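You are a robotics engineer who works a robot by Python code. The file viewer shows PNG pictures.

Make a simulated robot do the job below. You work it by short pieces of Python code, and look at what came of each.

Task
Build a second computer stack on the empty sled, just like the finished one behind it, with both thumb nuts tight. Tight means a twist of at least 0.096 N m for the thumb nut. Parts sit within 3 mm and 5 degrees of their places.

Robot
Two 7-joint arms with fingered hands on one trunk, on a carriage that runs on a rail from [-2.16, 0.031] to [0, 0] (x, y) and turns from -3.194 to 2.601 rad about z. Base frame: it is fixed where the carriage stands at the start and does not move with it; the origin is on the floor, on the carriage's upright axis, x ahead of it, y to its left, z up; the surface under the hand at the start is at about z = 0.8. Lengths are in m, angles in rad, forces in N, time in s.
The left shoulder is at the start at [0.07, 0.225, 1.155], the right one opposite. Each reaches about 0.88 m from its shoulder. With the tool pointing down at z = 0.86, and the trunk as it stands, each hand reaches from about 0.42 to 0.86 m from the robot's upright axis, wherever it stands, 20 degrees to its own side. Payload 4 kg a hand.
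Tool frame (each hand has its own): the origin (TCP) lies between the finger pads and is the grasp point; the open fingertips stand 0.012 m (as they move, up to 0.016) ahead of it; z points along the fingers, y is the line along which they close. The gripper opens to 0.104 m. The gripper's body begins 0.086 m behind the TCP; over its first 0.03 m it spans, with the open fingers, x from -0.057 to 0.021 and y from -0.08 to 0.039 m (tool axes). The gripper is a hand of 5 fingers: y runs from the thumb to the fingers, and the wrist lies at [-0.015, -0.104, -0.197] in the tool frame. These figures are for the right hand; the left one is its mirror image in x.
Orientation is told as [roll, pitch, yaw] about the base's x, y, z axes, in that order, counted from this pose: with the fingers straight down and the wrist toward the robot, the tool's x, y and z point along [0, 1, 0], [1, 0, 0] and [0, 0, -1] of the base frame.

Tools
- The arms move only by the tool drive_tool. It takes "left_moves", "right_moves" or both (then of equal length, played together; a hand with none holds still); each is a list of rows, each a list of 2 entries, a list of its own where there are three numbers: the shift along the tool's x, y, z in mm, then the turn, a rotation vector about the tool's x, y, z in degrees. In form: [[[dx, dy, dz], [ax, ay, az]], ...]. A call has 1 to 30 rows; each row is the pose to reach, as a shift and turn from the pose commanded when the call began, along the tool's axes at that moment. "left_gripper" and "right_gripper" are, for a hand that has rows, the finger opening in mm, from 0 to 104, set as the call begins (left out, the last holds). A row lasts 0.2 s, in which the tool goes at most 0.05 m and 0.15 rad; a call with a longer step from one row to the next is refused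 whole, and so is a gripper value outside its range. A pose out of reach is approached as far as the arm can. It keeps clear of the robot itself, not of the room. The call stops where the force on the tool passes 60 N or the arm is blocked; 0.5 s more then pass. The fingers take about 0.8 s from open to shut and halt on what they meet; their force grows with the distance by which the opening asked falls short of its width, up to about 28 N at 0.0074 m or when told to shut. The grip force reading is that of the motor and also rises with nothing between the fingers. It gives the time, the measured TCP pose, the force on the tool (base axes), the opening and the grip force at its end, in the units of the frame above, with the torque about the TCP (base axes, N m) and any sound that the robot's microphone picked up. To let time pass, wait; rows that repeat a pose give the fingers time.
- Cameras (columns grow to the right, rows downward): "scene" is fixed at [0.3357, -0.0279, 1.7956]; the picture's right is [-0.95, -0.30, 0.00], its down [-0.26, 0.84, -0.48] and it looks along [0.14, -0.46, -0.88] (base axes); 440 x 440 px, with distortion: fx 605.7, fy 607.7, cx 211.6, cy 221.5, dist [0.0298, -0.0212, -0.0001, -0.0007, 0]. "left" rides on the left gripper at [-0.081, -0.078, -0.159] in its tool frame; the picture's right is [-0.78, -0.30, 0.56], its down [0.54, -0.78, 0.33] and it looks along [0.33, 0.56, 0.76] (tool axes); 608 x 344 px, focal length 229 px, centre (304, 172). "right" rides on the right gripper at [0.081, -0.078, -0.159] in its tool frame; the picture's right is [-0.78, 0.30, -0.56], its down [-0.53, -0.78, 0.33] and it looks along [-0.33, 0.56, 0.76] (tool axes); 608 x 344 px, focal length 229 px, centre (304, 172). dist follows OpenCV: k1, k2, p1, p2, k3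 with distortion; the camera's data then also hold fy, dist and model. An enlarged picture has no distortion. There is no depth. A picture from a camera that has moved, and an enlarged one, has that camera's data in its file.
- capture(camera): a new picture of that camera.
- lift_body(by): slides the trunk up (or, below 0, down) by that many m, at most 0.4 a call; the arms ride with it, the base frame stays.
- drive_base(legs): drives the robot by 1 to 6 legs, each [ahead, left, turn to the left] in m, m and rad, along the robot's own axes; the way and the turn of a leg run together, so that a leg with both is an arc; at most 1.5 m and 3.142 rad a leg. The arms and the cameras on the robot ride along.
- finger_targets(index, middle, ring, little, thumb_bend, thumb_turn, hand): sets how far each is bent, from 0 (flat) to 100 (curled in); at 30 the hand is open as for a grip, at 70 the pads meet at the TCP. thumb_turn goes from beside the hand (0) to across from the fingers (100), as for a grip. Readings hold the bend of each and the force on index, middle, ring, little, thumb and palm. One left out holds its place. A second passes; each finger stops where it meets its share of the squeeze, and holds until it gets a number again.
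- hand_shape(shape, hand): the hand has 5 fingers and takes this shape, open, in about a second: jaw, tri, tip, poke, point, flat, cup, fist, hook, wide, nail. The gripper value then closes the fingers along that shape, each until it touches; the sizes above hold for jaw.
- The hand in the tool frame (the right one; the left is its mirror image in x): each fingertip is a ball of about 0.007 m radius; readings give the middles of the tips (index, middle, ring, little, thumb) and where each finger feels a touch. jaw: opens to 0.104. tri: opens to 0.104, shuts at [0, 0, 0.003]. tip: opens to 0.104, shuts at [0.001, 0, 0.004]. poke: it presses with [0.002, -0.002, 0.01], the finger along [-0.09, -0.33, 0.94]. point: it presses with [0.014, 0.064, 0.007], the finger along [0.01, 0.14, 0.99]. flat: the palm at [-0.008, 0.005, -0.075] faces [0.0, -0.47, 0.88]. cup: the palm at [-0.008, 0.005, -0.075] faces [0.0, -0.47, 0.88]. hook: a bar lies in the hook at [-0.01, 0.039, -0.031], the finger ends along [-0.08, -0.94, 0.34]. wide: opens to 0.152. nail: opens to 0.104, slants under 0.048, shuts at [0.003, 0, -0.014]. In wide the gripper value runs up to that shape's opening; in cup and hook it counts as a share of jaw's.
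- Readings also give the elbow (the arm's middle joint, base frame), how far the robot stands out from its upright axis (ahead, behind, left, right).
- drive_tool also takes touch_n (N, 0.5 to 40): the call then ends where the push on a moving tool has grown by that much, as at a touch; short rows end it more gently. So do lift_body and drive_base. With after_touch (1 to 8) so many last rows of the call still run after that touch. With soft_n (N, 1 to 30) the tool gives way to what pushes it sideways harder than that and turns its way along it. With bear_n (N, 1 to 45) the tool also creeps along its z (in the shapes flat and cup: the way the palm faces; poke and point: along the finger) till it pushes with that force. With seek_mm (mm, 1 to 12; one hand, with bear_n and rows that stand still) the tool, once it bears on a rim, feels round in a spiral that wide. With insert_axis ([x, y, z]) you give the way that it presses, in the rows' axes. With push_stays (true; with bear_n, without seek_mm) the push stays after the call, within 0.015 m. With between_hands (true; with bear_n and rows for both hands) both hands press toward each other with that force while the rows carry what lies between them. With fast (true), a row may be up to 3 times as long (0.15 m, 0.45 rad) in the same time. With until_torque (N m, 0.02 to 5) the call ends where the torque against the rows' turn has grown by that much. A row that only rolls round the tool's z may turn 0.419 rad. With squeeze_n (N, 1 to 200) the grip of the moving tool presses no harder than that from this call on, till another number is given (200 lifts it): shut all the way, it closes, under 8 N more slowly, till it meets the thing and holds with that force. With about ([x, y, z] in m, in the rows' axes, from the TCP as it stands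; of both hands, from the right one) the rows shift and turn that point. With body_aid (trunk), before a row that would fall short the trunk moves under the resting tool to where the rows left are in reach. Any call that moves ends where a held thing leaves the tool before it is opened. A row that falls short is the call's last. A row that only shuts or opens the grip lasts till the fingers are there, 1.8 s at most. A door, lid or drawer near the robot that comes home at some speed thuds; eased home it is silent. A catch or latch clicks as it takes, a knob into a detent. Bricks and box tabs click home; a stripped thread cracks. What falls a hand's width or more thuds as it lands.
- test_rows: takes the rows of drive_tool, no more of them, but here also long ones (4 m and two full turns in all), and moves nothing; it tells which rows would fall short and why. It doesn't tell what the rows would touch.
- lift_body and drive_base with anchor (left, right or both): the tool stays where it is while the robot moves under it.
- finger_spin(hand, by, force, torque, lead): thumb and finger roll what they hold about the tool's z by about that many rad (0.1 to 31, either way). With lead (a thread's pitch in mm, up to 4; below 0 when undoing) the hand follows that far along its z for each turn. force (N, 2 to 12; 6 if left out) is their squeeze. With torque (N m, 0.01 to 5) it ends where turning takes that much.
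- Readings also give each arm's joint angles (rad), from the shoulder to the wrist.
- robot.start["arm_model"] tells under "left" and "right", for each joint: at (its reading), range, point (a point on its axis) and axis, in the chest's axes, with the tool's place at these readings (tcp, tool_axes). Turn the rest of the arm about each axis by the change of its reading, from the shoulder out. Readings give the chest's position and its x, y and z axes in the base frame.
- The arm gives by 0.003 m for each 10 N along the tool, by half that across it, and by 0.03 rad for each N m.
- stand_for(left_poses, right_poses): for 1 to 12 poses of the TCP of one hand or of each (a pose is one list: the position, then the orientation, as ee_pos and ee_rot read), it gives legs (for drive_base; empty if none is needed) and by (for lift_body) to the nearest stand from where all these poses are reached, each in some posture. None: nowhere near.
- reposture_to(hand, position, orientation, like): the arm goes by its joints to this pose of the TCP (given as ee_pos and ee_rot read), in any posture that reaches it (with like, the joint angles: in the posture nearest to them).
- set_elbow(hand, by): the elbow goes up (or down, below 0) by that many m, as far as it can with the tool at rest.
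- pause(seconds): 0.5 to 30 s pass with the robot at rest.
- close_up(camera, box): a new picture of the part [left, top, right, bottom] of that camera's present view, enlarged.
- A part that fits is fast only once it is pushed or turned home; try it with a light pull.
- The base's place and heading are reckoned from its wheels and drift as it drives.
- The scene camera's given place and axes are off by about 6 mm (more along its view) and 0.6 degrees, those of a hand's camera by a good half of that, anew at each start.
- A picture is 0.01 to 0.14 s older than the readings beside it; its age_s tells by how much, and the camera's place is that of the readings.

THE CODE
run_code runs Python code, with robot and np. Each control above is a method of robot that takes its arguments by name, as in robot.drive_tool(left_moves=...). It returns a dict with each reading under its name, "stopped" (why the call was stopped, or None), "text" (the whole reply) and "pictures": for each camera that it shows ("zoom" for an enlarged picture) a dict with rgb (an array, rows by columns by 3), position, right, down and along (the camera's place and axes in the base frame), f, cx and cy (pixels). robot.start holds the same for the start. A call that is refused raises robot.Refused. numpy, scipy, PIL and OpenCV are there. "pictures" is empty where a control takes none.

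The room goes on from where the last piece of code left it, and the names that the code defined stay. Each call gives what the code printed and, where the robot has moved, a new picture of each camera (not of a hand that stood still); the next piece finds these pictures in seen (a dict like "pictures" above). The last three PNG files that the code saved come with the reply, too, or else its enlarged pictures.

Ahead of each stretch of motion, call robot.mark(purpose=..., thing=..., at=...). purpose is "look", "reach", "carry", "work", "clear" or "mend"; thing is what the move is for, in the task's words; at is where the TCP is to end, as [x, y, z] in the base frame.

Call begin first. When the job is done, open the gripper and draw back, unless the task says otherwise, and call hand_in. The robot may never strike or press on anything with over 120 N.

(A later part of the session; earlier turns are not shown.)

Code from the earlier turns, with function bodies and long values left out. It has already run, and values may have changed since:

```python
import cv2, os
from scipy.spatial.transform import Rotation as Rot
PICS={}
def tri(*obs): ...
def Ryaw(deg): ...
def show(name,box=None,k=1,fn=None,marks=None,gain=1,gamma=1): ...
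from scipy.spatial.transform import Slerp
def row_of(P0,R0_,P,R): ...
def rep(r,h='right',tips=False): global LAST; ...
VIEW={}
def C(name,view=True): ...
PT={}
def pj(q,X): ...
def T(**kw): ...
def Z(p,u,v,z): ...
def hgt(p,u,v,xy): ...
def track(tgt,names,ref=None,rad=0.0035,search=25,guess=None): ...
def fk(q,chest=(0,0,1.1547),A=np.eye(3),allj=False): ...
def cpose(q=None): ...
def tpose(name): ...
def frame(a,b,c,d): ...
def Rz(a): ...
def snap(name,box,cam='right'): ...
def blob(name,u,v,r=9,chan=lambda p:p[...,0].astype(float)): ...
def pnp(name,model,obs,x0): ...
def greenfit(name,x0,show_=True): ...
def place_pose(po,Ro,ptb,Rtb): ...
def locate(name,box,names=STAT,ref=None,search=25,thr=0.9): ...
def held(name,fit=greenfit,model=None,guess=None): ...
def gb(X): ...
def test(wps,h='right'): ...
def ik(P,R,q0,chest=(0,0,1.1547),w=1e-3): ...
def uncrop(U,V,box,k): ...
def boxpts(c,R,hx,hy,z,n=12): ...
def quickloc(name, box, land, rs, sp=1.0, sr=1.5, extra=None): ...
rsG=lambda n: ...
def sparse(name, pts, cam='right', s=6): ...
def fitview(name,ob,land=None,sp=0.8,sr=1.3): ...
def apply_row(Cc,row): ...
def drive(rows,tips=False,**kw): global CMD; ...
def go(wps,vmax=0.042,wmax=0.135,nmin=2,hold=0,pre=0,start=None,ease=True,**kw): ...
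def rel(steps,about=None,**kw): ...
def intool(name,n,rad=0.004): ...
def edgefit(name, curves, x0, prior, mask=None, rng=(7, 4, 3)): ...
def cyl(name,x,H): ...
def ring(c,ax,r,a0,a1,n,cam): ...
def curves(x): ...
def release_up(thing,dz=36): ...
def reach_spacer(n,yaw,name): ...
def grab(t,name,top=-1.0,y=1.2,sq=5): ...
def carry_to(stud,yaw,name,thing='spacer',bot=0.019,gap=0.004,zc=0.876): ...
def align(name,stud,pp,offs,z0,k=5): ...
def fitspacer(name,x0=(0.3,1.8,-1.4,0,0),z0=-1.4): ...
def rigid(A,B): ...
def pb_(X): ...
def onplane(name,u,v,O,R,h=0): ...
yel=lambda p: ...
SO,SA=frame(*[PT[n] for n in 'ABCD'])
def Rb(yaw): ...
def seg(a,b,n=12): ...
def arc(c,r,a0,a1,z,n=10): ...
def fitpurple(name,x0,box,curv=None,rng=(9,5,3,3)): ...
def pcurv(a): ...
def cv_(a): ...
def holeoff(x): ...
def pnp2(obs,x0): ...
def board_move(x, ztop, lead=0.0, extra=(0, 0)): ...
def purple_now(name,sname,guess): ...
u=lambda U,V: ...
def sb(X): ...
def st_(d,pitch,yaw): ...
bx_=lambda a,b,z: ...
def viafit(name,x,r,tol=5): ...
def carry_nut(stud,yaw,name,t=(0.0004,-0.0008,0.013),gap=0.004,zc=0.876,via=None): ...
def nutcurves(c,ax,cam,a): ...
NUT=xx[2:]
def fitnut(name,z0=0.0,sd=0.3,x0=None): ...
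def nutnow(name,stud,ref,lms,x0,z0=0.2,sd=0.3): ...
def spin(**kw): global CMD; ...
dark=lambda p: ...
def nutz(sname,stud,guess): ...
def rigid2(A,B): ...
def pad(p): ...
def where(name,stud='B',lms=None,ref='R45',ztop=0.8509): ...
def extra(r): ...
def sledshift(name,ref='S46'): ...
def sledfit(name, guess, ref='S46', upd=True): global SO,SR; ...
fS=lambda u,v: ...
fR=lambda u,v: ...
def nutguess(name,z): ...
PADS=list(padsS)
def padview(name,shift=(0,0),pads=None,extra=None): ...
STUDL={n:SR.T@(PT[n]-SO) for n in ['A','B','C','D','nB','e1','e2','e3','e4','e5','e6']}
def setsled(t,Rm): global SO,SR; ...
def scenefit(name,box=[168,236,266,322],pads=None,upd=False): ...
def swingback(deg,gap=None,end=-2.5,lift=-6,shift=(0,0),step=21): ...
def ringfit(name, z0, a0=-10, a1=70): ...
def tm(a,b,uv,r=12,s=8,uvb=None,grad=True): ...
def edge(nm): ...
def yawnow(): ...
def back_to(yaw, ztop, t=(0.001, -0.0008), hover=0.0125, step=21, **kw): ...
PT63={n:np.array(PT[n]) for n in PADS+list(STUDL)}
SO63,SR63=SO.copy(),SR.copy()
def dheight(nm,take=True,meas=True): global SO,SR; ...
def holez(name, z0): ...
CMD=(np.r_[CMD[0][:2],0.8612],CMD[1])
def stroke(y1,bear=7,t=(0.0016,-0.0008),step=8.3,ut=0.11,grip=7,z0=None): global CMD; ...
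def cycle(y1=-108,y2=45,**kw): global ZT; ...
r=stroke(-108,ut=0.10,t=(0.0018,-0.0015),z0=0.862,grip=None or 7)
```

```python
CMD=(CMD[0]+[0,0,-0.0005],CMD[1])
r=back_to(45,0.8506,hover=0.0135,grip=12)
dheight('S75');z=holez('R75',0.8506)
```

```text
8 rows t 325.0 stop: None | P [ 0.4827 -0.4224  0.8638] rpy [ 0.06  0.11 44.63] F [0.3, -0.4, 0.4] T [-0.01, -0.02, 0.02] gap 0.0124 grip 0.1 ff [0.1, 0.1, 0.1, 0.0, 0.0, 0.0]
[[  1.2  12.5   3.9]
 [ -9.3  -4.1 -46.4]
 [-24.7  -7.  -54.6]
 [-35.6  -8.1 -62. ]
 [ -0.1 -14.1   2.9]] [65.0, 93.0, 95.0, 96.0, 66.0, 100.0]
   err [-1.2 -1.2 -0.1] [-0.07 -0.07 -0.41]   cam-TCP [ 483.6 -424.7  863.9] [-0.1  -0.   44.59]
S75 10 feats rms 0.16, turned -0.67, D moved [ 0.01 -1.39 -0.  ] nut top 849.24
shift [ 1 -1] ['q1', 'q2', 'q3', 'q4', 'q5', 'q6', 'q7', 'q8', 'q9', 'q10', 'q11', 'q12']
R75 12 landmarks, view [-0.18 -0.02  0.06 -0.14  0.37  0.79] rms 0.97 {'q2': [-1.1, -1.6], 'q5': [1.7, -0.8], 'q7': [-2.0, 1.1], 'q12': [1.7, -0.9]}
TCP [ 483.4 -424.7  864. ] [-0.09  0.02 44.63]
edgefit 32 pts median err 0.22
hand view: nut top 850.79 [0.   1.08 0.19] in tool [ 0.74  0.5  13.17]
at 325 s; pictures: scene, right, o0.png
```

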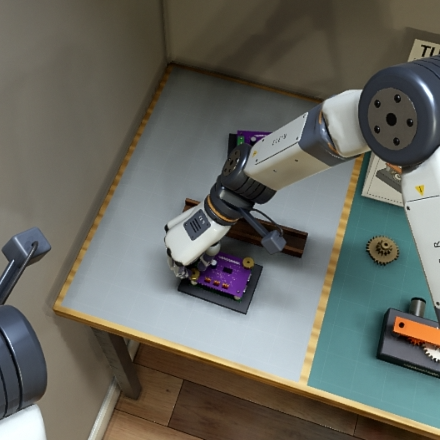

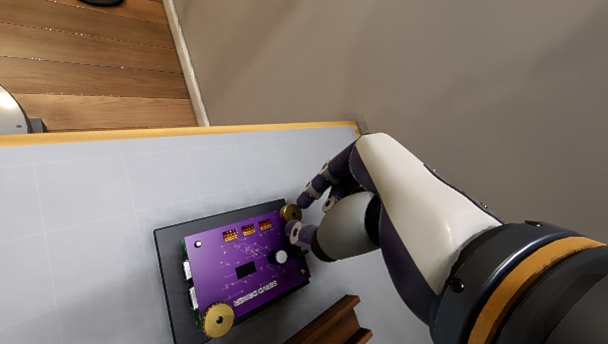

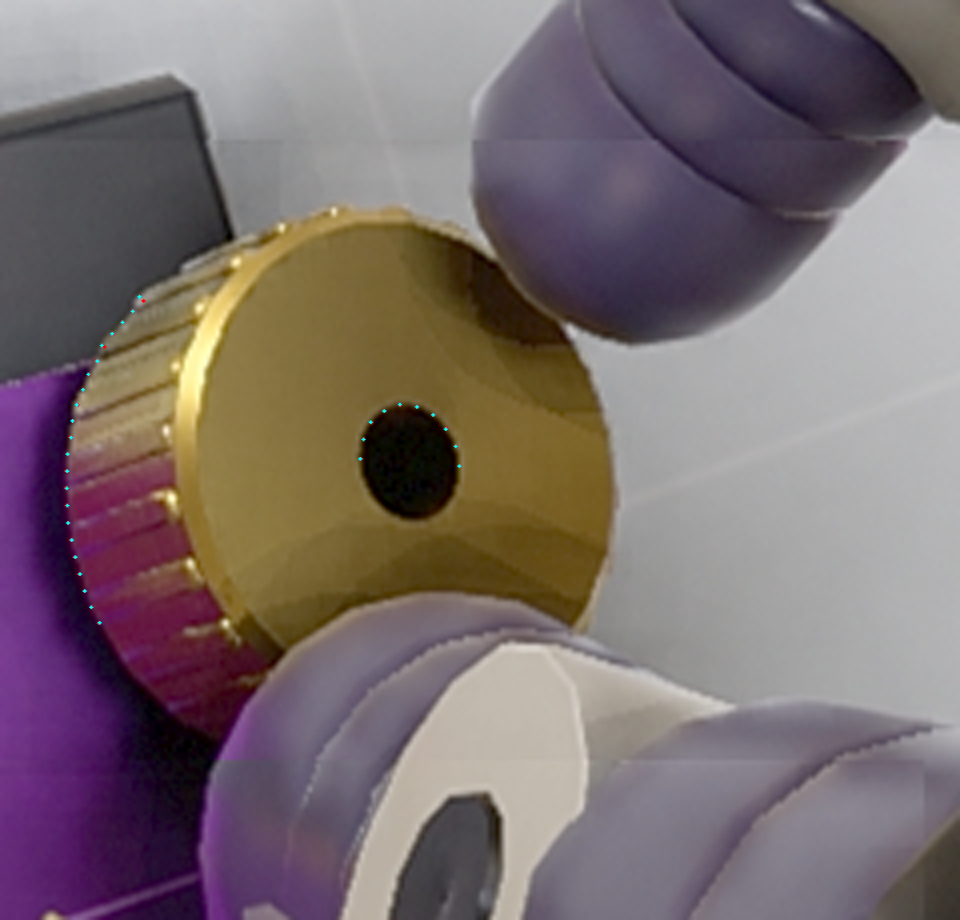

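```python
show('S75',k=2,fn='a.png')
def nut3d(sname,rname,stud='D',z0=0.8507,hole=False):
    ax=np.array([0,0,-1.]);qs=C(sname);qr=C(rname);c0=np.r_[PT[stud][:2],z0]
    def fit2(name,q,a0,a1,h):
        cam=q['position']
        def curves(x):
            c=c0+np.r_[x[0],x[1],0]*1e-3
            return [ring(c+ax*NUT[3]*1e-3,ax,NUT[2]*1e-3,a0,a1,22,cam)]+([ring(c,ax,NUT[0]*1e-3,0,340,18,cam)] if h else [])
        x,E=edgefit(name,curves,np.zeros(2),lambda x:x/3,rng=(6,4,3,2) if name[0]=='S' else (10,6,4,3));return pj(q,c0+np.r_[x[0],x[1],0]*1e-3)[0]
    a=fit2(sname,qs,-35,55,hole);b=fit2(rname,qr,-10,70,True)
    X,e=tri((qs,*(a+.5)),(qr,*(b+.5)));print(sname,rname,'nut top',(X*1e3).round(2),e);return X
for s_,r_ in [('S70','R70'),('S71','R71'),('S72','R72'),('S73','R73'),('S75','R75')]: nut3d(s_,r_)
```

```text
edgefit 22 pts median err 0.04
edgefit 38 pts median err 0.33
S70 R70 nut top [ 483.45 -422.57  852.16] [0.14, 0.14]
edgefit 19 pts median err 0.24
edgefit 40 pts median err 0.22
S71 R71 nut top [ 483.22 -422.58  852.06] [0.12, 0.12]
edgefit 22 pts median err 0.19
edgefit 40 pts median err 0.17
S72 R72 nut top [ 483.36 -422.6   851.45] [0.11, 0.11]
edgefit 22 pts median err 0.12
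edgefit 40 pts median err 0.09
S73 R73 nut top [ 483.43 -422.63  850.99] [0.16, 0.16]
edgefit 22 pts median err 0.33
edgefit 40 pts median err 0.12
S75 R75 nut top [ 484.02 -422.81  849.72] [0.11, 0.11]
at 325 s; pictures: a.png
```

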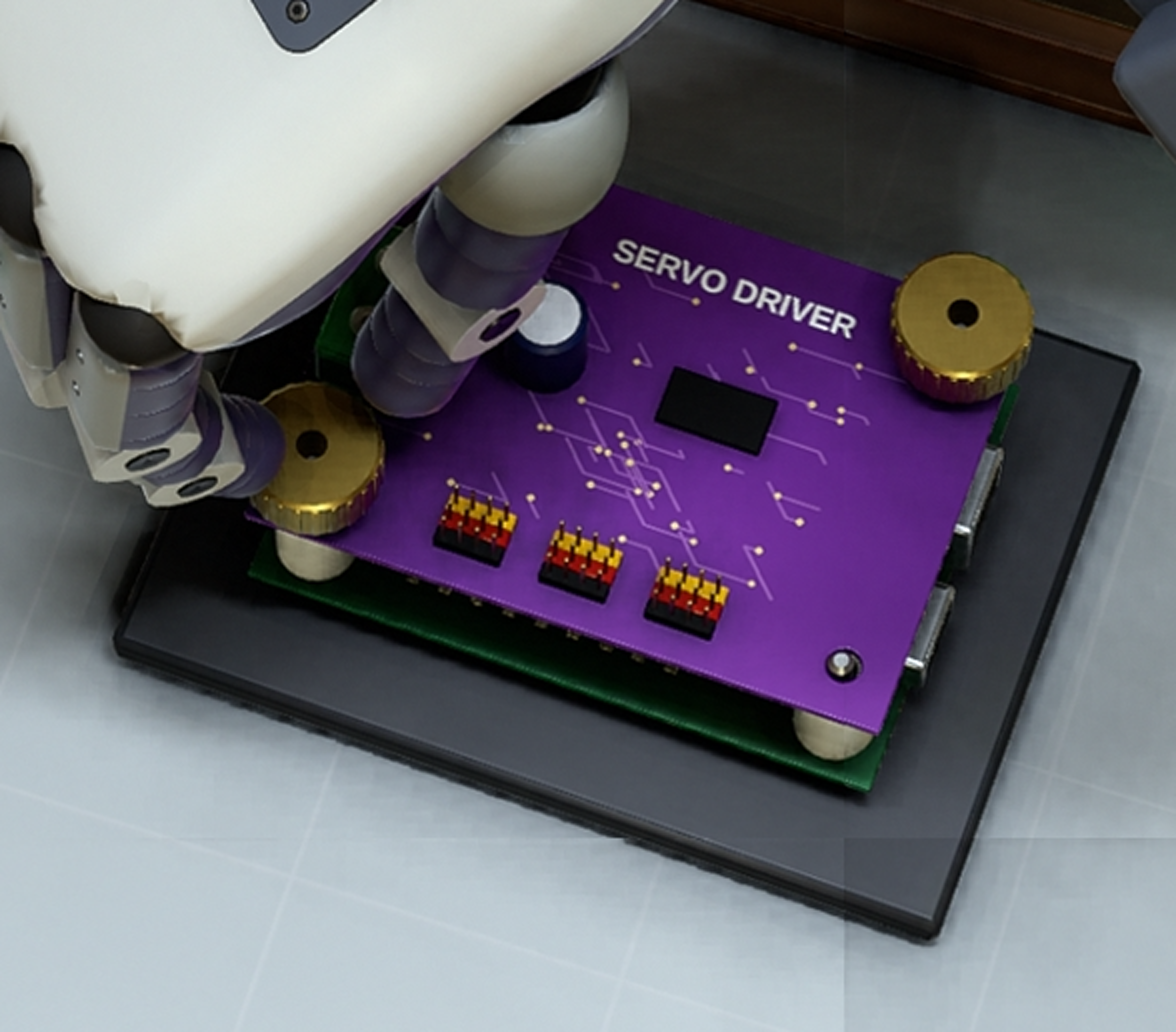

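```python
FB=[((310,232),.8374),((356,207),.839),((400,160),.8374),((342,302),.842),((288,285),.842),((237,268),.842),((385,285),.8374),((412,206),.8374),((386,250),.8374),((340,146),.8374)]
FS=[((467,466),.804),((479,156),.851),((560,184),.808),((62,326),.804)]
def upd(nm,take=False):
    global SO,SR
    if take: snap(nm,[168,236,266,322],'scene')
    for F,names in ((FB,PADS),(FS,list(STUDL))):
        A_,B_=[],[]
        for uv,z in F:
            d,sc=tm('S63',nm,uv,r=10,s=14)
            if d is not None and sc>.85: A_.append(Z('S63',*uv,z));B_.append(Z(nm,*(uv+d),z))
        if len(A_)<2: print('too few');continue
        A_=np.array(A_);B_=np.array(B_);a=A_[:,:2]-A_[:,:2].mean(0);b=B_[:,:2]-B_[:,:2].mean(0)
        th=np.arctan2((a[:,0]*b[:,1]-a[:,1]*b[:,0]).sum(),(a*b).sum());Rm=Rot.from_rotvec([0,0,th]).as_matrix();t=np.r_[B_.mean(0)[:2],0]-Rm@np.r_[A_.mean(0)[:2],0]
        rms=np.sqrt(np.mean(((A_@Rm.T+t-B_)[:,:2]*1e3)**2))
        for n in names: PT[n]=Rm@PT63[n]+t
        print(nm,'board' if F is FB else 'sled',len(A_),'rms %.2f turned %.2f centre moved'%(rms,np.degrees(th)),((Rm@SO63+t-SO63)[:2]*1e3).round(2))
        if F is FS: SO,SR=Rm@SO63+t,Rm@SR63
def both(s_,r_,guess=(155.5,222)):
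    upd(s_);q=C(r_);VIEW.pop(r_,None)
    im=PICS[r_]['rgb'];ob={}
    q=C(r_);dog=cv2.GaussianBlur(im[...,1].astype(np.float32),(0,0),2.2)-cv2.GaussianBlur(im[...,1].astype(np.float32),(0,0),6)
    uv={n:pj(q,PT[n])[0] for n in PADS};uv={n:p for n,p in uv.items() if 60<p[0]<3580 and 60<p[1]<2000}
    S=sum(np.clip(dog[int(round(p[1]))-30:int(round(p[1]))+31,int(round(p[0]))-30:int(round(p[0]))+31],0,40) for p in uv.values())
    j,i=np.unravel_index(np.argmax(cv2.GaussianBlur(S,(0,0),1.5)),S.shape);sh=np.array([i-30,j-30])
    for n,p in uv.items():
        g=np.round(p+sh).astype(int);w=dog[g[1]-6:g[1]+7,g[0]-6:g[0]+7];jj,ii=np.unravel_index(np.argmax(w),w.shape)
        if w.max()>12 and 0<ii<12 and 0<jj<12:
            b_=blob(r_,g[0]-6+ii,g[1]-6+jj,r=8,chan=pad)
            if b_ is not None: ob[n]=b_
    fitview(r_,ob)
    X=nut3d(s_,r_,hole=True);print('   vs stud',((X-PT['D'])*1e3).round(2))
    h=blob(s_,*guess,r=12,chan=dark)
    if h is not None: print('   scene hole on stud axis',hgt(s_,*h,PT['D']),'nut B',hgt(s_,*blob(s_,481,156,r=12,chan=dark),PT['B']))
both('S73','R73');both('S75','R75')
```

```text
S73 board 9 rms 0.02 turned -0.15 centre moved [ 0.09 -0.36]
S73 sled 4 rms 0.06 turned -0.17 centre moved [ 0.01 -0.16]
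R73 12 landmarks, view [-0.87  0.8   0.01  0.2   0.62  2.79] rms 1.05 {'q1': [-1.5, -0.1], 'q2': [-1.3, -1.9], 'q5': [1.6, -0.8], 'q7': [-1.9, 1.3], 'q12': [1.7, -1.4]}
edgefit 40 pts median err 0.03
edgefit 40 pts median err 0.03
S73 R73 nut top [ 483.38 -422.62  851.09] [0.16, 0.16]
   vs stud [0.08 0.09 5.89]
   scene hole on stud axis (np.float64(853.8), np.float64(0.0)) nut B (np.float64(852.2), np.float64(0.3))
S75 board 9 rms 0.04 turned -0.47 centre moved [-0.21 -1.03]
S75 sled 4 rms 0.06 turned -0.31 centre moved [-0.27 -0.25]
R75 12 landmarks, view [-0.2  -0.26  0.07 -0.32  0.35  2.73] rms 1.01 {'q1': [-1.6, -0.0], 'q2': [-1.2, -1.7], 'q5': [1.7, -0.6], 'q7': [-1.9, 1.2], 'q11': [1.6, 0.0], 'q12': [1.5, -1.1]}
edgefit 40 pts median err 0.21
edgefit 40 pts median err 0.03
S75 R75 nut top [ 483.23 -422.82  850.86] [0.08, 0.08]
   vs stud [0.16 0.07 5.66]
   scene hole on stud axis (np.float64(853.1), np.float64(0.5)) nut B (np.float64(852.2), np.float64(0.3))
at 325 s; pictures: none, as the robot has not moved
```

```python
ZT=0.85086
def tipsrep(r): print('   tips',np.round(np.array(r['right_fingertips'])[[0,4]]*1e3,1).tolist())
r=stroke(-45,ut=0.10,t=(0.0014,-0.0010),grip=6);tipsrep(r);extra(r)
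```

```text
14 rows t 328.3 stop: stopped in row 11 (right hand): the held thing left the tool; the commanded pose is now the measured one | P [ 0.4843 -0.4247  0.862 ] rpy [ -0.23   0.23 -11.69] F [0.5, -0.4, 1.0] T [-0.04, 0.0, -0.02] gap 0.0042 grip 0.1 ff [0.1, 0.0, 0.1, 0.0, 0.4, 0.1]
right_touch [None, None, None, None, [0.0009, -0.0113, 0.0112]]
   cam-TCP [ 484.6 -425.3  862.9] [ -0.24   0.17 -11.66]
   tips [[0.8, 10.2, 4.4], [1.1, -13.8, 4.3]]
['right_contact_force: [0.5, -0.4, 1.0]', 'right_torque: [-0.04, 0.0, -0.02]', 'right_touch: [-, -, -, -, [0.0009, -0.0113, 0.0112]]', "right joints allow a turn about the tool's z of: [2.443, -6.283]", 'stopped in row 11 (right hand): the held thing left the tool; the commanded pose is now the measured one']
at 328 s; pictures: scene, right
```

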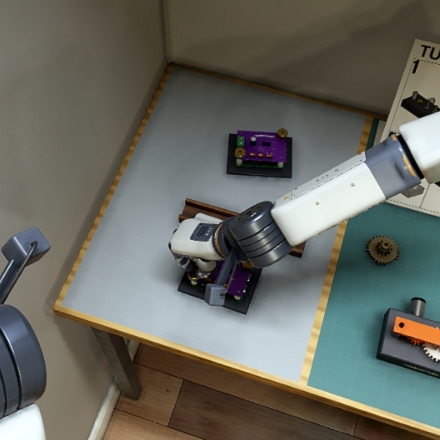

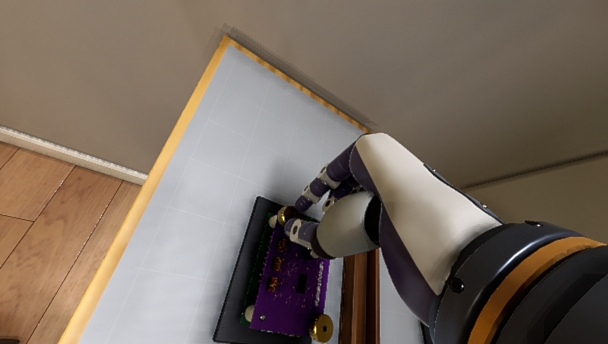

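```python
TILT=Rot.from_rotvec([np.radians(-2),0,0]).as_matrix()
B=PT['B'];Rs=Ryaw(50)@TILT
TN=np.array([-0.002,0.0007,0])
tg=np.r_[B[:2],0.872]-Rs@TN
robot.mark(purpose='reach',thing='thumb nut',at=[float(tg[0]),float(tg[1]),0.852])
P,R=CMD
sl=Slerp([0,1],Rot.from_matrix([R,Rs]))
r=go([(P+[0,0,0.008],R),(np.r_[(P[:2]*.55+tg[:2]*.45),0.878],sl(.5).as_matrix()),(tg,Rs)],grip=14)
r=robot.hand_shape(shape='tri',hand='right');rep(r,tips=True)
upd('S76',take=True);show('S76',k=2,fn='a.png')
P,R=padview('R76');sparse('R76b',[PT['D'],PT['nB']])
show('R76',box=[1100,700,2300,1600],k=1,gamma=.7,fn='b.png')
```

```text
9 rows t 330.6 stop: None | P [ 0.3996 -0.4682  0.8713] rpy [-0.23 -1.95 49.79] F [0.2, -0.5, 0.0] T [-0.01, -0.02, 0.02] gap 0.0127 grip 0.1 ff [0.0, 0.1, 0.1, 0.0, 0.0, 0.0]
   err [ 1.9 -1.   0.6] [-0.17 -0.37 -0.13]   cam-TCP [ 400.2 -471.   873. ] [-0.39 -2.11 49.88]
t 331.4 stop: None | P [ 0.3997 -0.468   0.8712] rpy [-0.06 -2.01 49.68] F [0.6, 0.5, 0.5] T [0.0, 0.02, -0.04] gap 0.1013 grip 0.0 ff [0.1, 0.0, 0.0, 0.0, 0.1, 0.1]
[[  8.5  56.    3.1]
 [ -7.9  56.1   4.1]
 [-25.4  -6.6 -55.1]
 [-35.6  -8.1 -62. ]
 [  1.  -58.    1.8]] [32.0, 33.0, 95.0, 96.0, 31.0, 97.0]
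S76 board 3 rms 0.03 turned -0.60 centre moved [-0.29 -1.02]
S76 sled 4 rms 0.15 turned -0.11 centre moved [-0.31 -0.04]
shift [7 1] ['q2', 'q3', 'q4', 'q5', 'q6', 'q7', 'q8', 'q9', 'q10', 'q11', 'q12']
R76 11 landmarks, view [-0.15  0.47 -1.2   0.21  0.94  0.86] rms 0.57 {}
TCP [ 399.9 -470.2  871.6] [-0.28 -2.08 49.81]
at 331 s; pictures: scene, right, a.png, b.png
```

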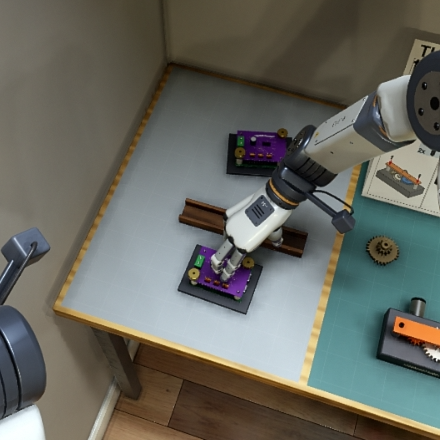

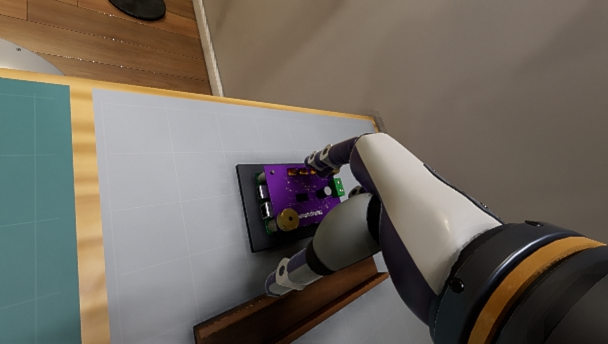

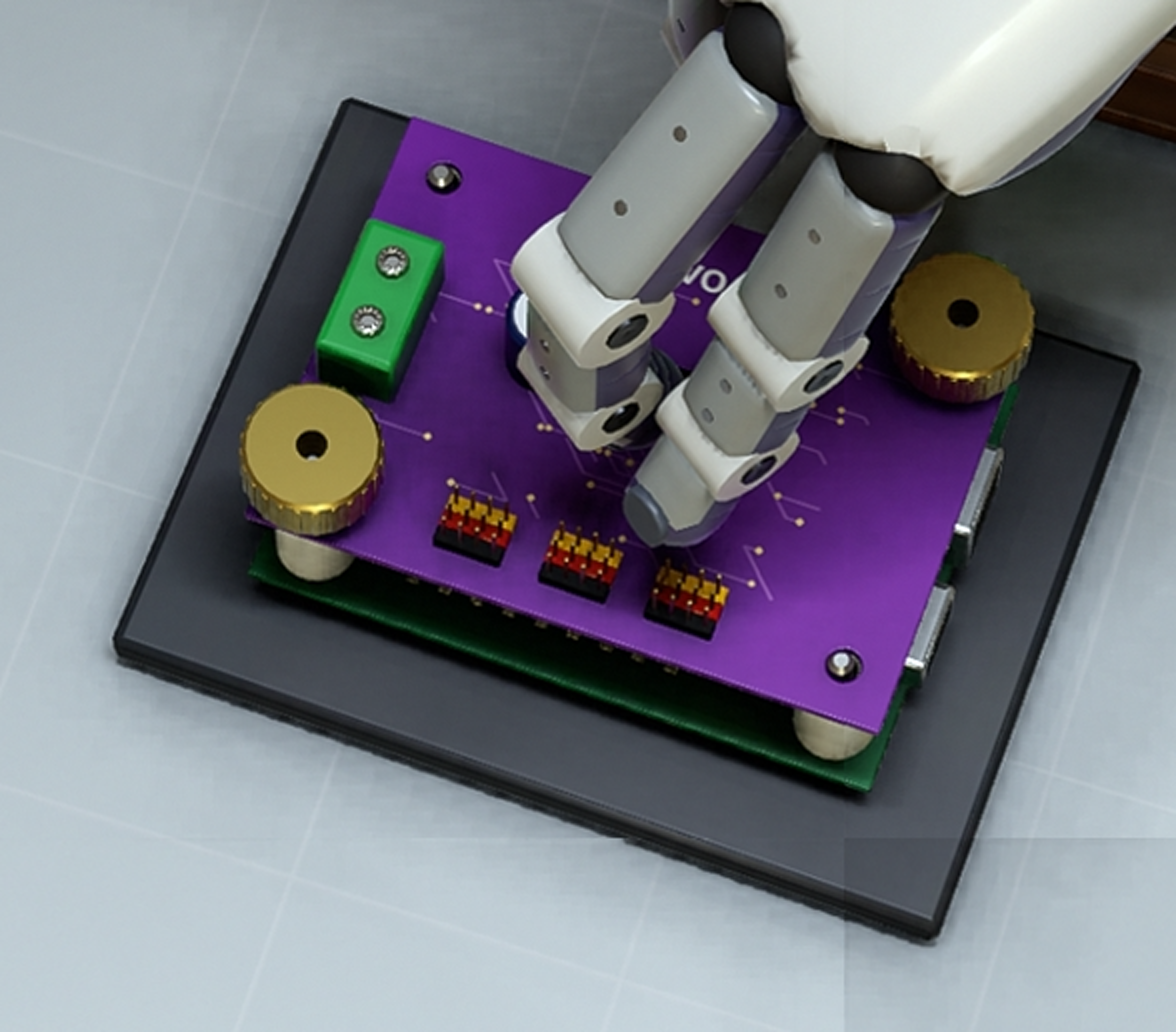

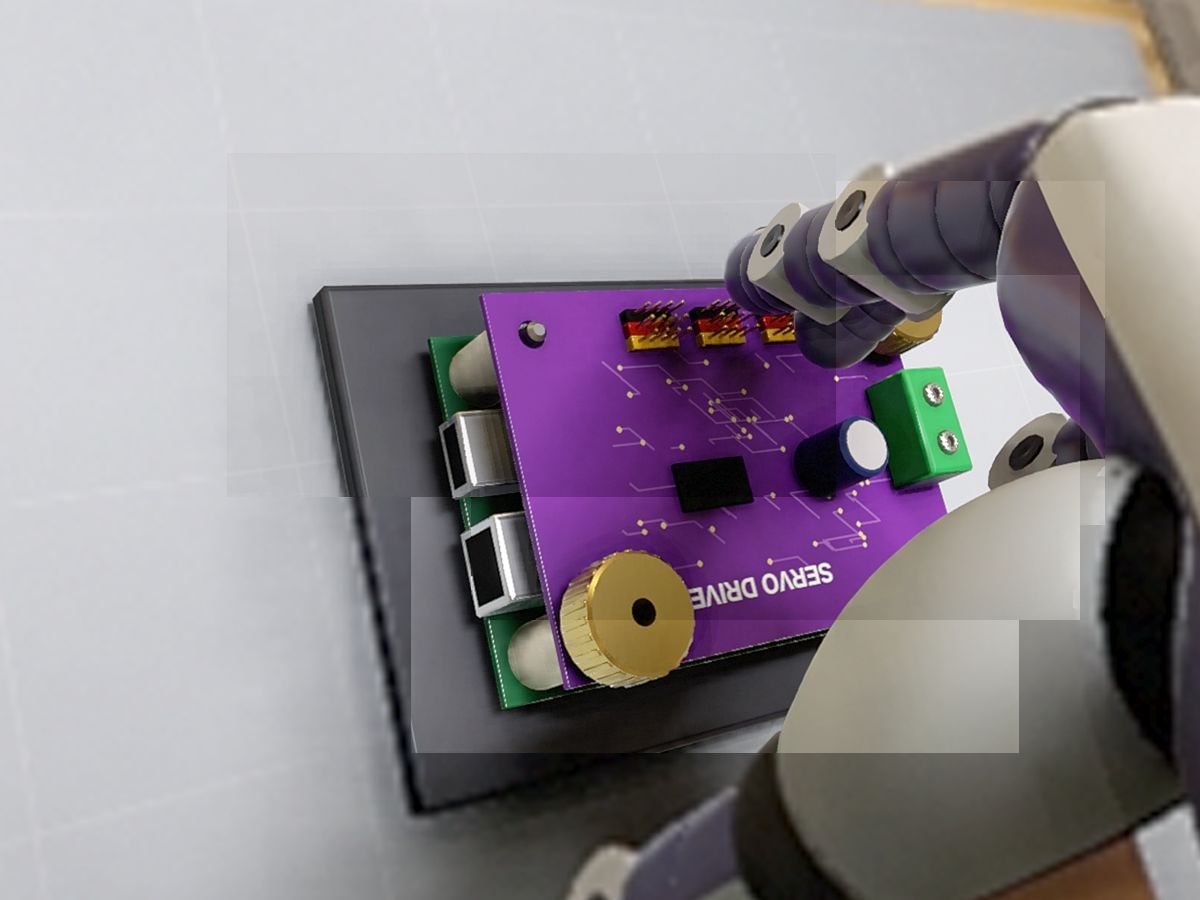

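```python
def scene_nuts(nm,gA,gC,L=None,z0=0.8508,verbose=True):
    # sled pose from the short studs' flat tips, nut heights from the outline of each nut's top on its stud axis
    out={}
    for n,g in (('A',gA),('C',gC)):
        p=blob(nm,*g,r=5,chan=lambda p:p.min(2).astype(float));out[n]=Z(nm,*p,0.8394)
    t,Rm=rigid2([STUDL['A'],STUDL['C']],[out['A'],out['C']]);res={}
    q=C(nm);cam=q['position'];ax=np.array([0,0,-1.]);M=[];EE=[]
    for n in 'BD':
        S_=Rm@STUDL[n]+t
        def curves(x):
            c=np.r_[S_[:2],z0]+x*1e-3
            return [ring(c+ax*NUT[3]*1e-3,ax,NUT[2]*1e-3,-50,50,22,cam),ring(c,ax,NUT[0]*1e-3,60,300,16,cam),ring(c+ax*.0006,ax,NUT[1]*1e-3,120,240,22,cam)]
        x,E=edgefit(nm,curves,np.zeros(3),lambda x:np.array([x[0]/.01,x[1]/.01,x[2]/5]),rng=(4,3,2,2))
        res[n]=z0*1e3+x[2];M+=[pj(q,c) for c in curves(x)];EE.append(E)
    print(nm,{n:round(v,2) for n,v in res.items()});return t,Rm,res,np.vstack(M)
t,Rm,res,M=scene_nuts('S76',(220.5,86.5),(421,330.5))
show('S76',k=2,fn='a.png',marks=M)
scene_nuts('S51',(182.9,99.7),(412.8,321.3))
snap('SM',[222,118,298,184],'scene');show('SM',k=2.5,fn='b.png')
print(pj(C('SM'),np.array([PT['mA'],PT['mC'],PT['mB'],PT['mD']])))
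```

```text
rot -2.84 res [[0.01, -0.0], [-0.01, 0.0]]
edgefit 60 pts median err 0.24
edgefit 60 pts median err 0.22
S76 {'B': np.float64(851.38), 'D': np.float64(851.63)}
rot 3.86 res [[0.05, -0.03], [-0.05, 0.03]]
edgefit 60 pts median err 0.24
edgefit 31 pts median err 0.66
S51 {'B': np.float64(851.08), 'D': np.float64(850.9)}
[[114.2595  92.7222]
 [356.4202 239.5361]
 [363.0733  86.2089]
 [108.2523 202.2486]]
at 331 s; pictures: a.png, b.png
```

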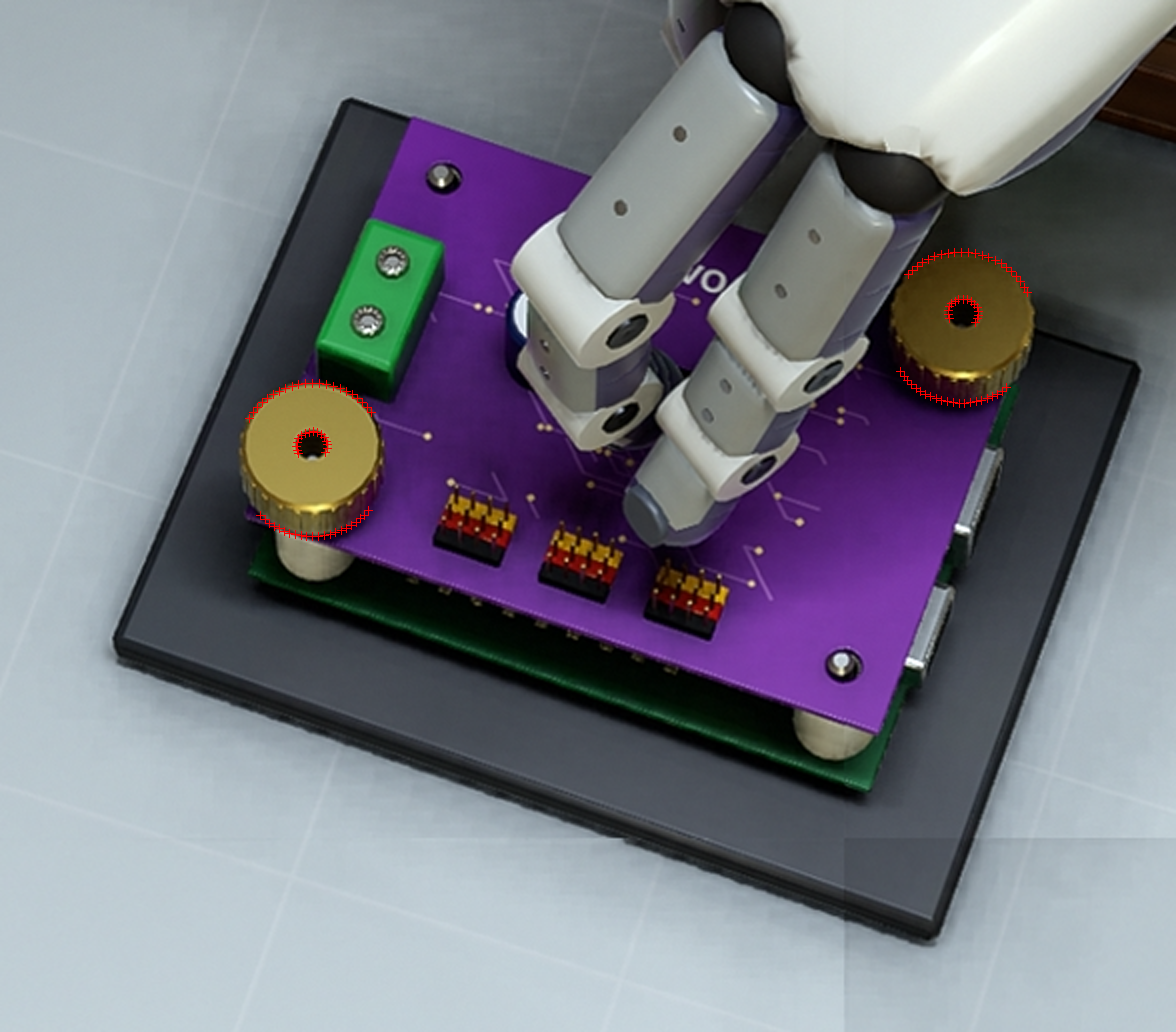

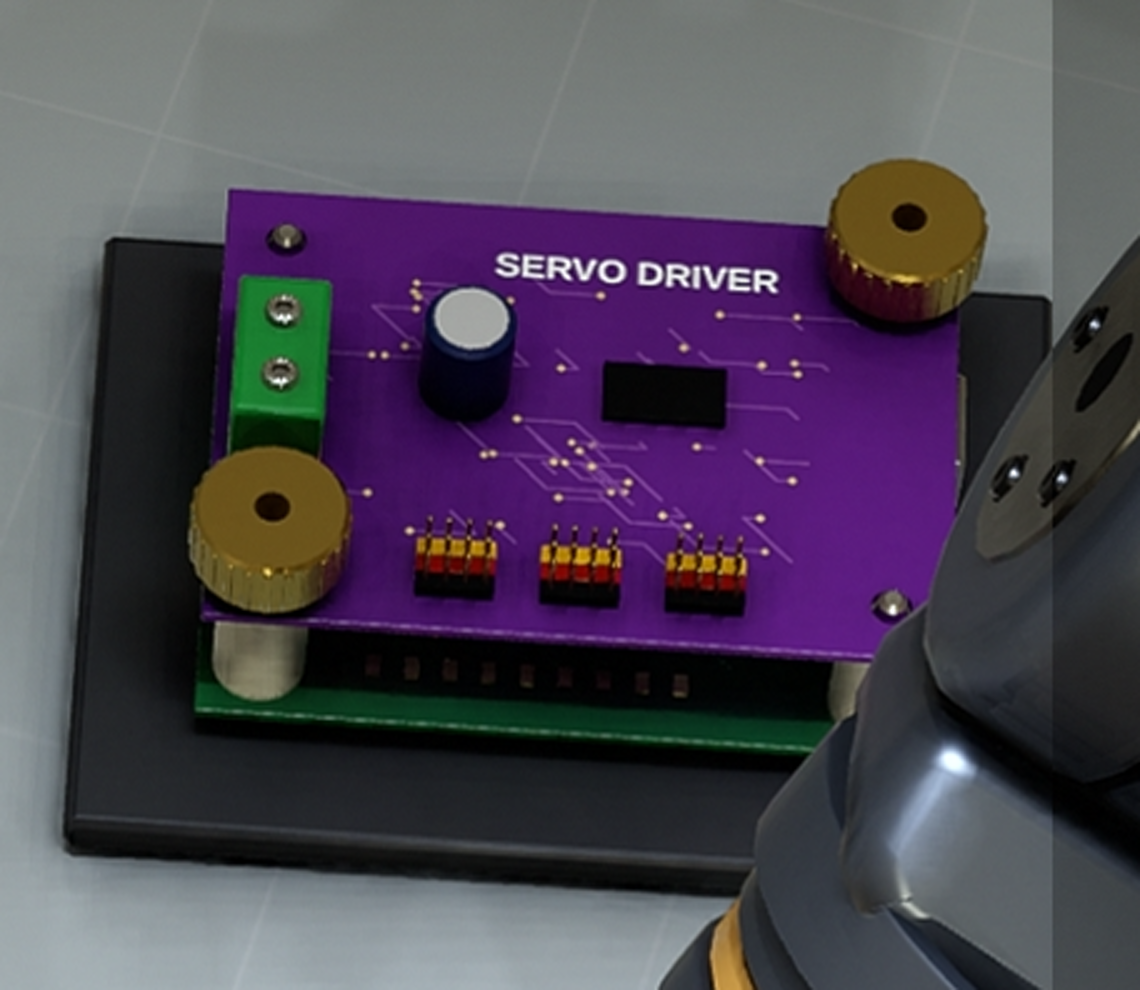

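```python
setsled(t,Rm)
rB=blob('R76',1100+643,700+612,r=20,chan=dark);sB=blob('S76',481,156,r=12,chan=dark)
XB,e=tri((C('S76'),*(sB+.5)),(C('R76'),*(rB+.5)));print(XB,e,PT['B'])
P,R=tpose('R76');print('B in tool',R.T@(XB-P)*1e3)
TN=np.array([0.0004,0.0003,0])
tg=np.r_[XB[:2],0.8525]-Rs@TN
d=(tg-P)*1e3;print(d)
r=rel([(0,0,0),(d[0]*.3,d[1]*.3,-2),(d[0]*.7,d[1]*.7,-9),(d[0],d[1],-15.5),(d[0],d[1],d[2])],grip=28,tips=True)
def nutin(name,X):
    P,R=padview(name);q=C(name);uv=blob(name,*pj(q,X)[0],r=24,chan=dark)
    Y=Z(name,*uv,X[2]) if uv is not None else X
    print('nut in tool',(R.T@(Y-P)*1e3).round(2),'nut',(Y*1e3).round(2));return P,R,Y
P,R,Y=nutin('R77',np.r_[XB[:2],.8509])
show('R77',box=[1550,1080,2000,1480],k=2.2,gamma=.7,fn='b.png')
```

```text
sled centre [ 441.8 -446.4    0. ] angle -2.84 moved 12.806740105283595 {'B': [400.6, -470.4, 845.2], 'D': [483.0, -422.5, 845.2]}
[ 0.4007 -0.4706  0.8507] [0.07, 0.07] [ 0.4006 -0.4704  0.8452]
B in tool [-0.762  -0.6304 20.9541]
[  0.8579  -0.9454 -19.1384]
5 rows t 334.2 stop: None | P [ 0.4002 -0.4689  0.8515] rpy [-0.06 -2.01 49.68] F [-0.2, 0.0, -0.2] T [-0.02, 0.0, -0.01] gap 0.0272 grip 0.0 ff [0.0, 0.0, 0.0, 0.0, 0.0, 0.0]
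[[  9.1  20.3   3.9]
 [ -9.7  21.2   4.4]
 [-25.4  -6.6 -55.1]
 [-35.8  -8.2 -61.2]
 [  0.7 -22.6   3.2]] [59.0, 59.0, 95.0, 96.0, 59.0, 100.0]
   err [-0.6 -0.8 -0.9] [-0.05 -0.09 -0.25]   cam-TCP [ 398.  -472.1  852.1] [-0.18 -2.04 49.73]
shift [-6  7] ['q4', 'q5', 'q11']
R77 3 landmarks, view [ 1.16  0.89  0.36  0.37 -0.54  0.27] rms 0.28 {}
TCP [ 399.3 -471.1  852.6] [-0.19 -2.07 49.74]
nut in tool [-0.66  1.06  1.7 ] nut [ 400.5 -470.7  850.9]
at 334 s; pictures: scene, right, b.png
```

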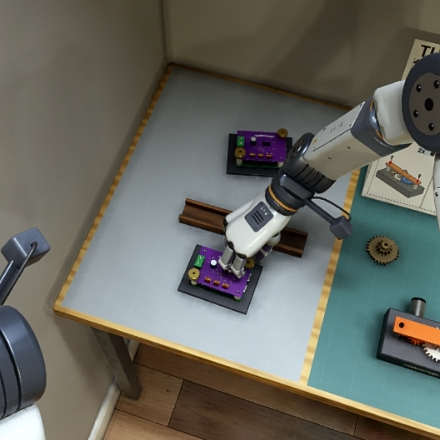

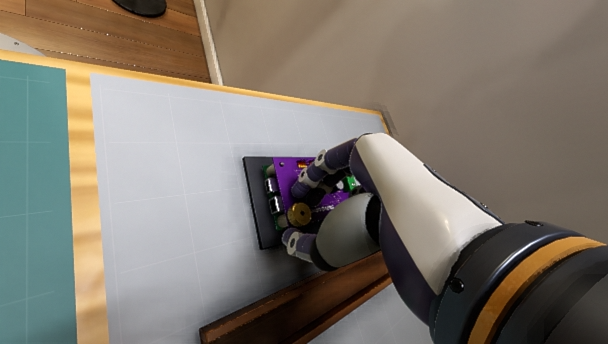

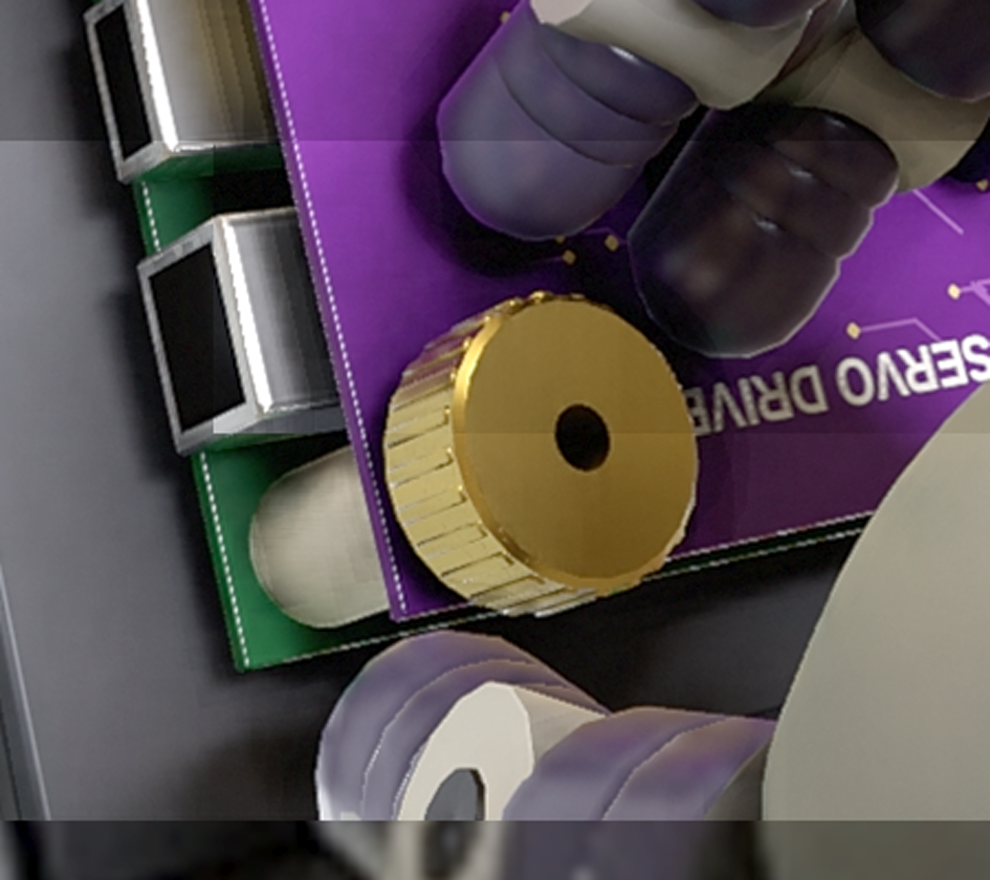

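```python
r=drive([[[-0.4,0,0.6],[0,0,0]]]*4,grip=0,squeeze_n=20,tips=True);extra(r)
P,R,Y=nutin('R78',np.r_[XB[:2],.8509])
show('R78',box=[1550,1080,2000,1480],k=2.2,gamma=.7,fn='b.png')
upd('S78',take=True)
```

```text
4 rows t 336.4 stop: None | P [ 0.3974 -0.4689  0.8524] rpy [-0.06 -2.06 49.73] F [-1.3, 2.8, 0.1] T [0.04, -0.01, -0.01] gap 0.0086 grip 19.8 ff [10.5, 9.9, 0.1, 0.0, 17.6, 0.0]
[[  9.5   9.6   5.2]
 [-10.2  12.9   3.8]
 [-24.8  -5.5 -64.2]
 [-36.9  -5.9 -69.2]
 [  0.8 -12.9   2.4]] [66.0, 66.0, 100.0, 100.0, 66.0, 100.0]
right_touch [[0.0055, 0.0068, 0.0045], [-0.0075, 0.0101, 0.0042], None, None, [-0.0006, -0.0079, 0.0032]]
   err [-1.4  0.9 -0.7] [ 0.08 -0.07 -0.25]   cam-TCP [ 398.4 -470.2  850.8] [-0.11 -2.13 49.68]
['right_contact_force: [-1.3, 2.8, 0.1]', 'right_mean force: [-0.02, 1.45, 0.02]', 'right_torque: [0.04, -0.01, -0.01]', 'right_touch: [[0.0055, 0.0068, 0.0045], [-0.0075, 0.0101, 0.0042], -, -, [-0.0006, -0.0079, 0.0032]]', "right joints allow a turn about the tool's z of: [0.698, -6.283]"]
shift [-4  0] ['q4', 'q5', 'q11']
R78 3 landmarks, view [ 0.19 -0.12  0.4  -0.18 -0.32  0.1 ] rms 0.36 {}
TCP [ 398.7 -470.3  851.2] [-0.13 -2.13 49.69]
nut in tool [-1.6   0.96  0.34] nut [ 400.53 -470.61  850.9 ]
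S78 board 4 rms 0.02 turned -0.45 centre moved [-0.2  -1.04]
S78 sled 3 rms 0.14 turned -0.10 centre moved [-0.26  0.01]
at 336 s; pictures: scene, right, b.png
```

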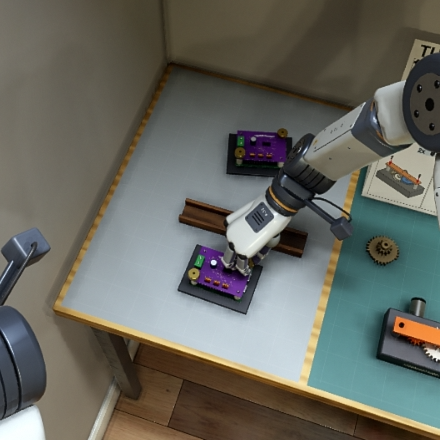

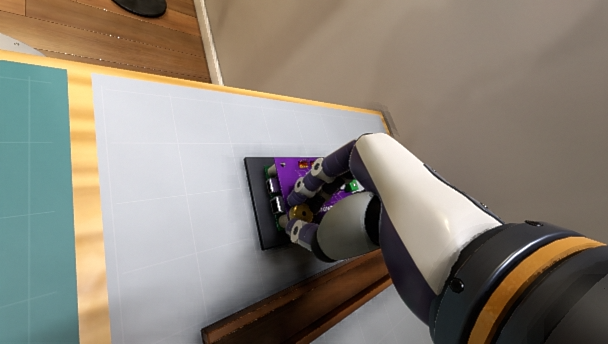

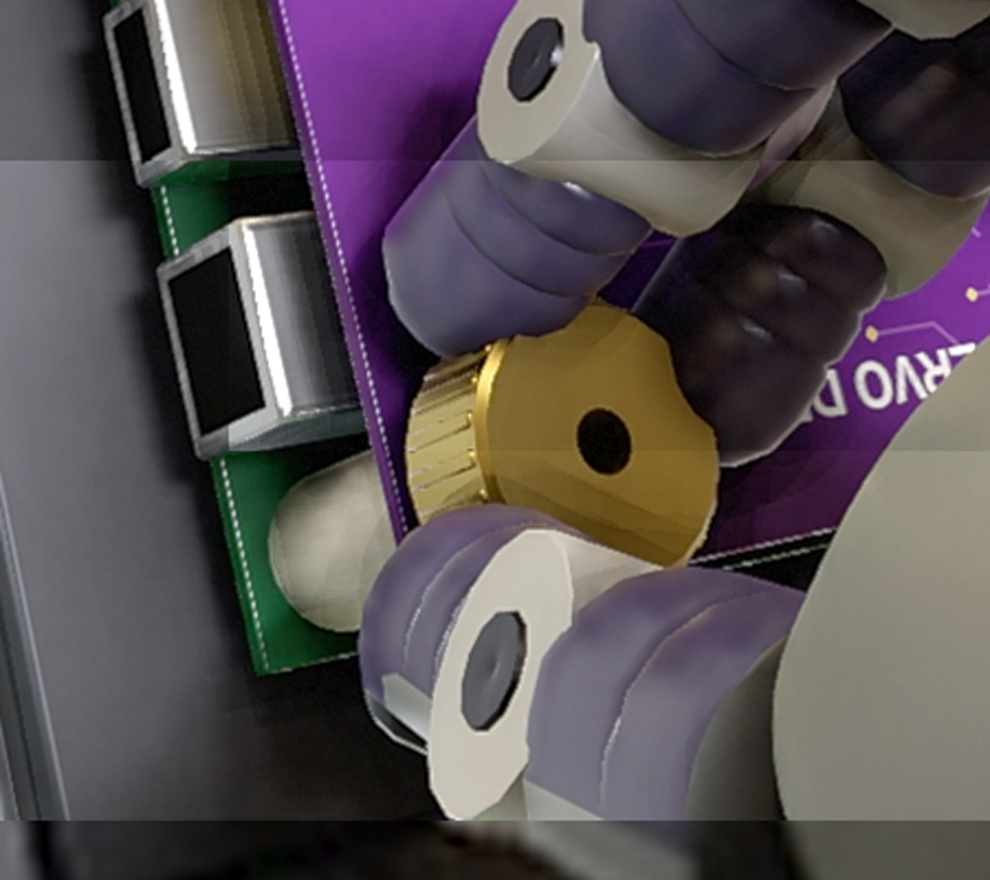

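```python
def turnrows(X,deg,step=4,shift=(-1.3,0,-0.4),tin=None):
    # turn about the vertical through the nut, easing in a small shift (tool axes, mm) over the first rows
    P,R=CMD;n=int(np.ceil(deg/step));rows=[]
    c=P+R@np.array(tin)*1e-3
    for i in range(1,n+1):
        a=deg*i/n-step*.4*(i<n);Q=Rot.from_rotvec([0,0,-np.radians(a)]).as_matrix()
        s=min(1,i/2)*np.array(shift)*1e-3
        rows.append(row_of(P,R,c+Q@(P+R@s-c),Q@R))
    return rows
rows=turnrows(Y,100,step=3.5,shift=(-0.6,0,-0.4),tin=(0.0,0.8,3))
print(robot.test_rows(right_moves=rows)['text'].split('\n')[0])
```

```text
every row is in reach
at 336 s; pictures: scene
```

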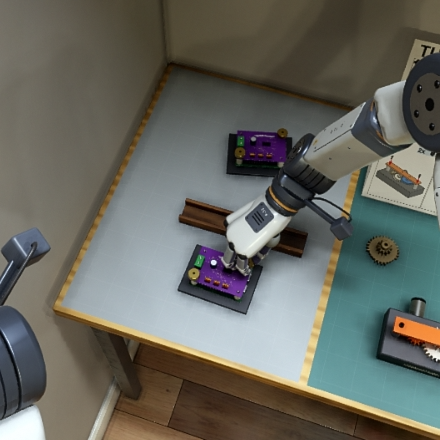

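```python
robot.mark(purpose='work',thing='thumb nut',at=[0.4003,-0.4706,0.8518])
rows=turnrows(Y,100,step=3.5,shift=(-0.9,0,-0.4),tin=(-0.3,0.8,3))
r=drive(rows,until_torque=0.12,tips=True);extra(r)
upd('S79',take=True)
P,R,Y=nutin('R79',np.r_[XB[:2],.8508])
show('R79',box=[1550,1080,2000,1480],k=2.2,gamma=.7,fn='b.png')
```

```text
29 rows t 338.7 stop: stopped in row 9 (right hand): the torque grew by the amount asked; the commanded pose is now the measured one | P [ 0.3995 -0.4678  0.8505] rpy [ 0.06 -2.23 24.01] F [3.8, 3.6, -0.4] T [0.03, -0.02, 0.01] gap 0.0081 grip 20.1 ff [1.9, 8.5, 0.0, 0.1, 5.5, 0.0]
[[  8.2   3.1   2. ]
 [ -7.2  11.9   3.7]
 [-25.4  -3.5 -64.1]
 [-36.9  -5.9 -69.2]
 [  7.6  -3.4  -0.8]] [72.0, 65.0, 100.0, 100.0, 67.0, 98.0]
right_touch [[0.0031, 0.0013, 0.0021], [-0.0065, 0.0087, 0.004], None, None, [0.0027, -0.0031, 0.0004]]
   cam-TCP [ 401.6 -469.9  851.5] [-0.04 -2.21 24.  ]
['right_contact_force: [3.8, 3.6, -0.4]', 'right_torque: [0.03, -0.02, 0.01]', 'right_touch: [[0.0031, 0.0013, 0.0021], [-0.0065, 0.0087, 0.004], -, -, [0.0027, -0.0031, 0.0004]]', "right joints allow a turn about the tool's z of: [0.175, -6.283]", 'stopped in row 9 (right hand): the torque grew by the amount asked; the commanded pose is now the measured one']
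too few
too few
shift [ 16 -19] ['q4', 'q7', 'q10']
R79 3 landmarks, view [-4.41 -0.69 -0.66 -0.19  0.79 -1.2 ] rms 2.38 {'q4': [-0.6, -2.9], 'q10': [2.4, 4.4]}
TCP [ 395.4 -470.5  851.8] [ 0.12 -2.2  23.89]
nut in tool [-5.92  4.54  1.14] nut [ 401.98 -474.07  850.8 ]
at 339 s; pictures: scene, right, b.png
```

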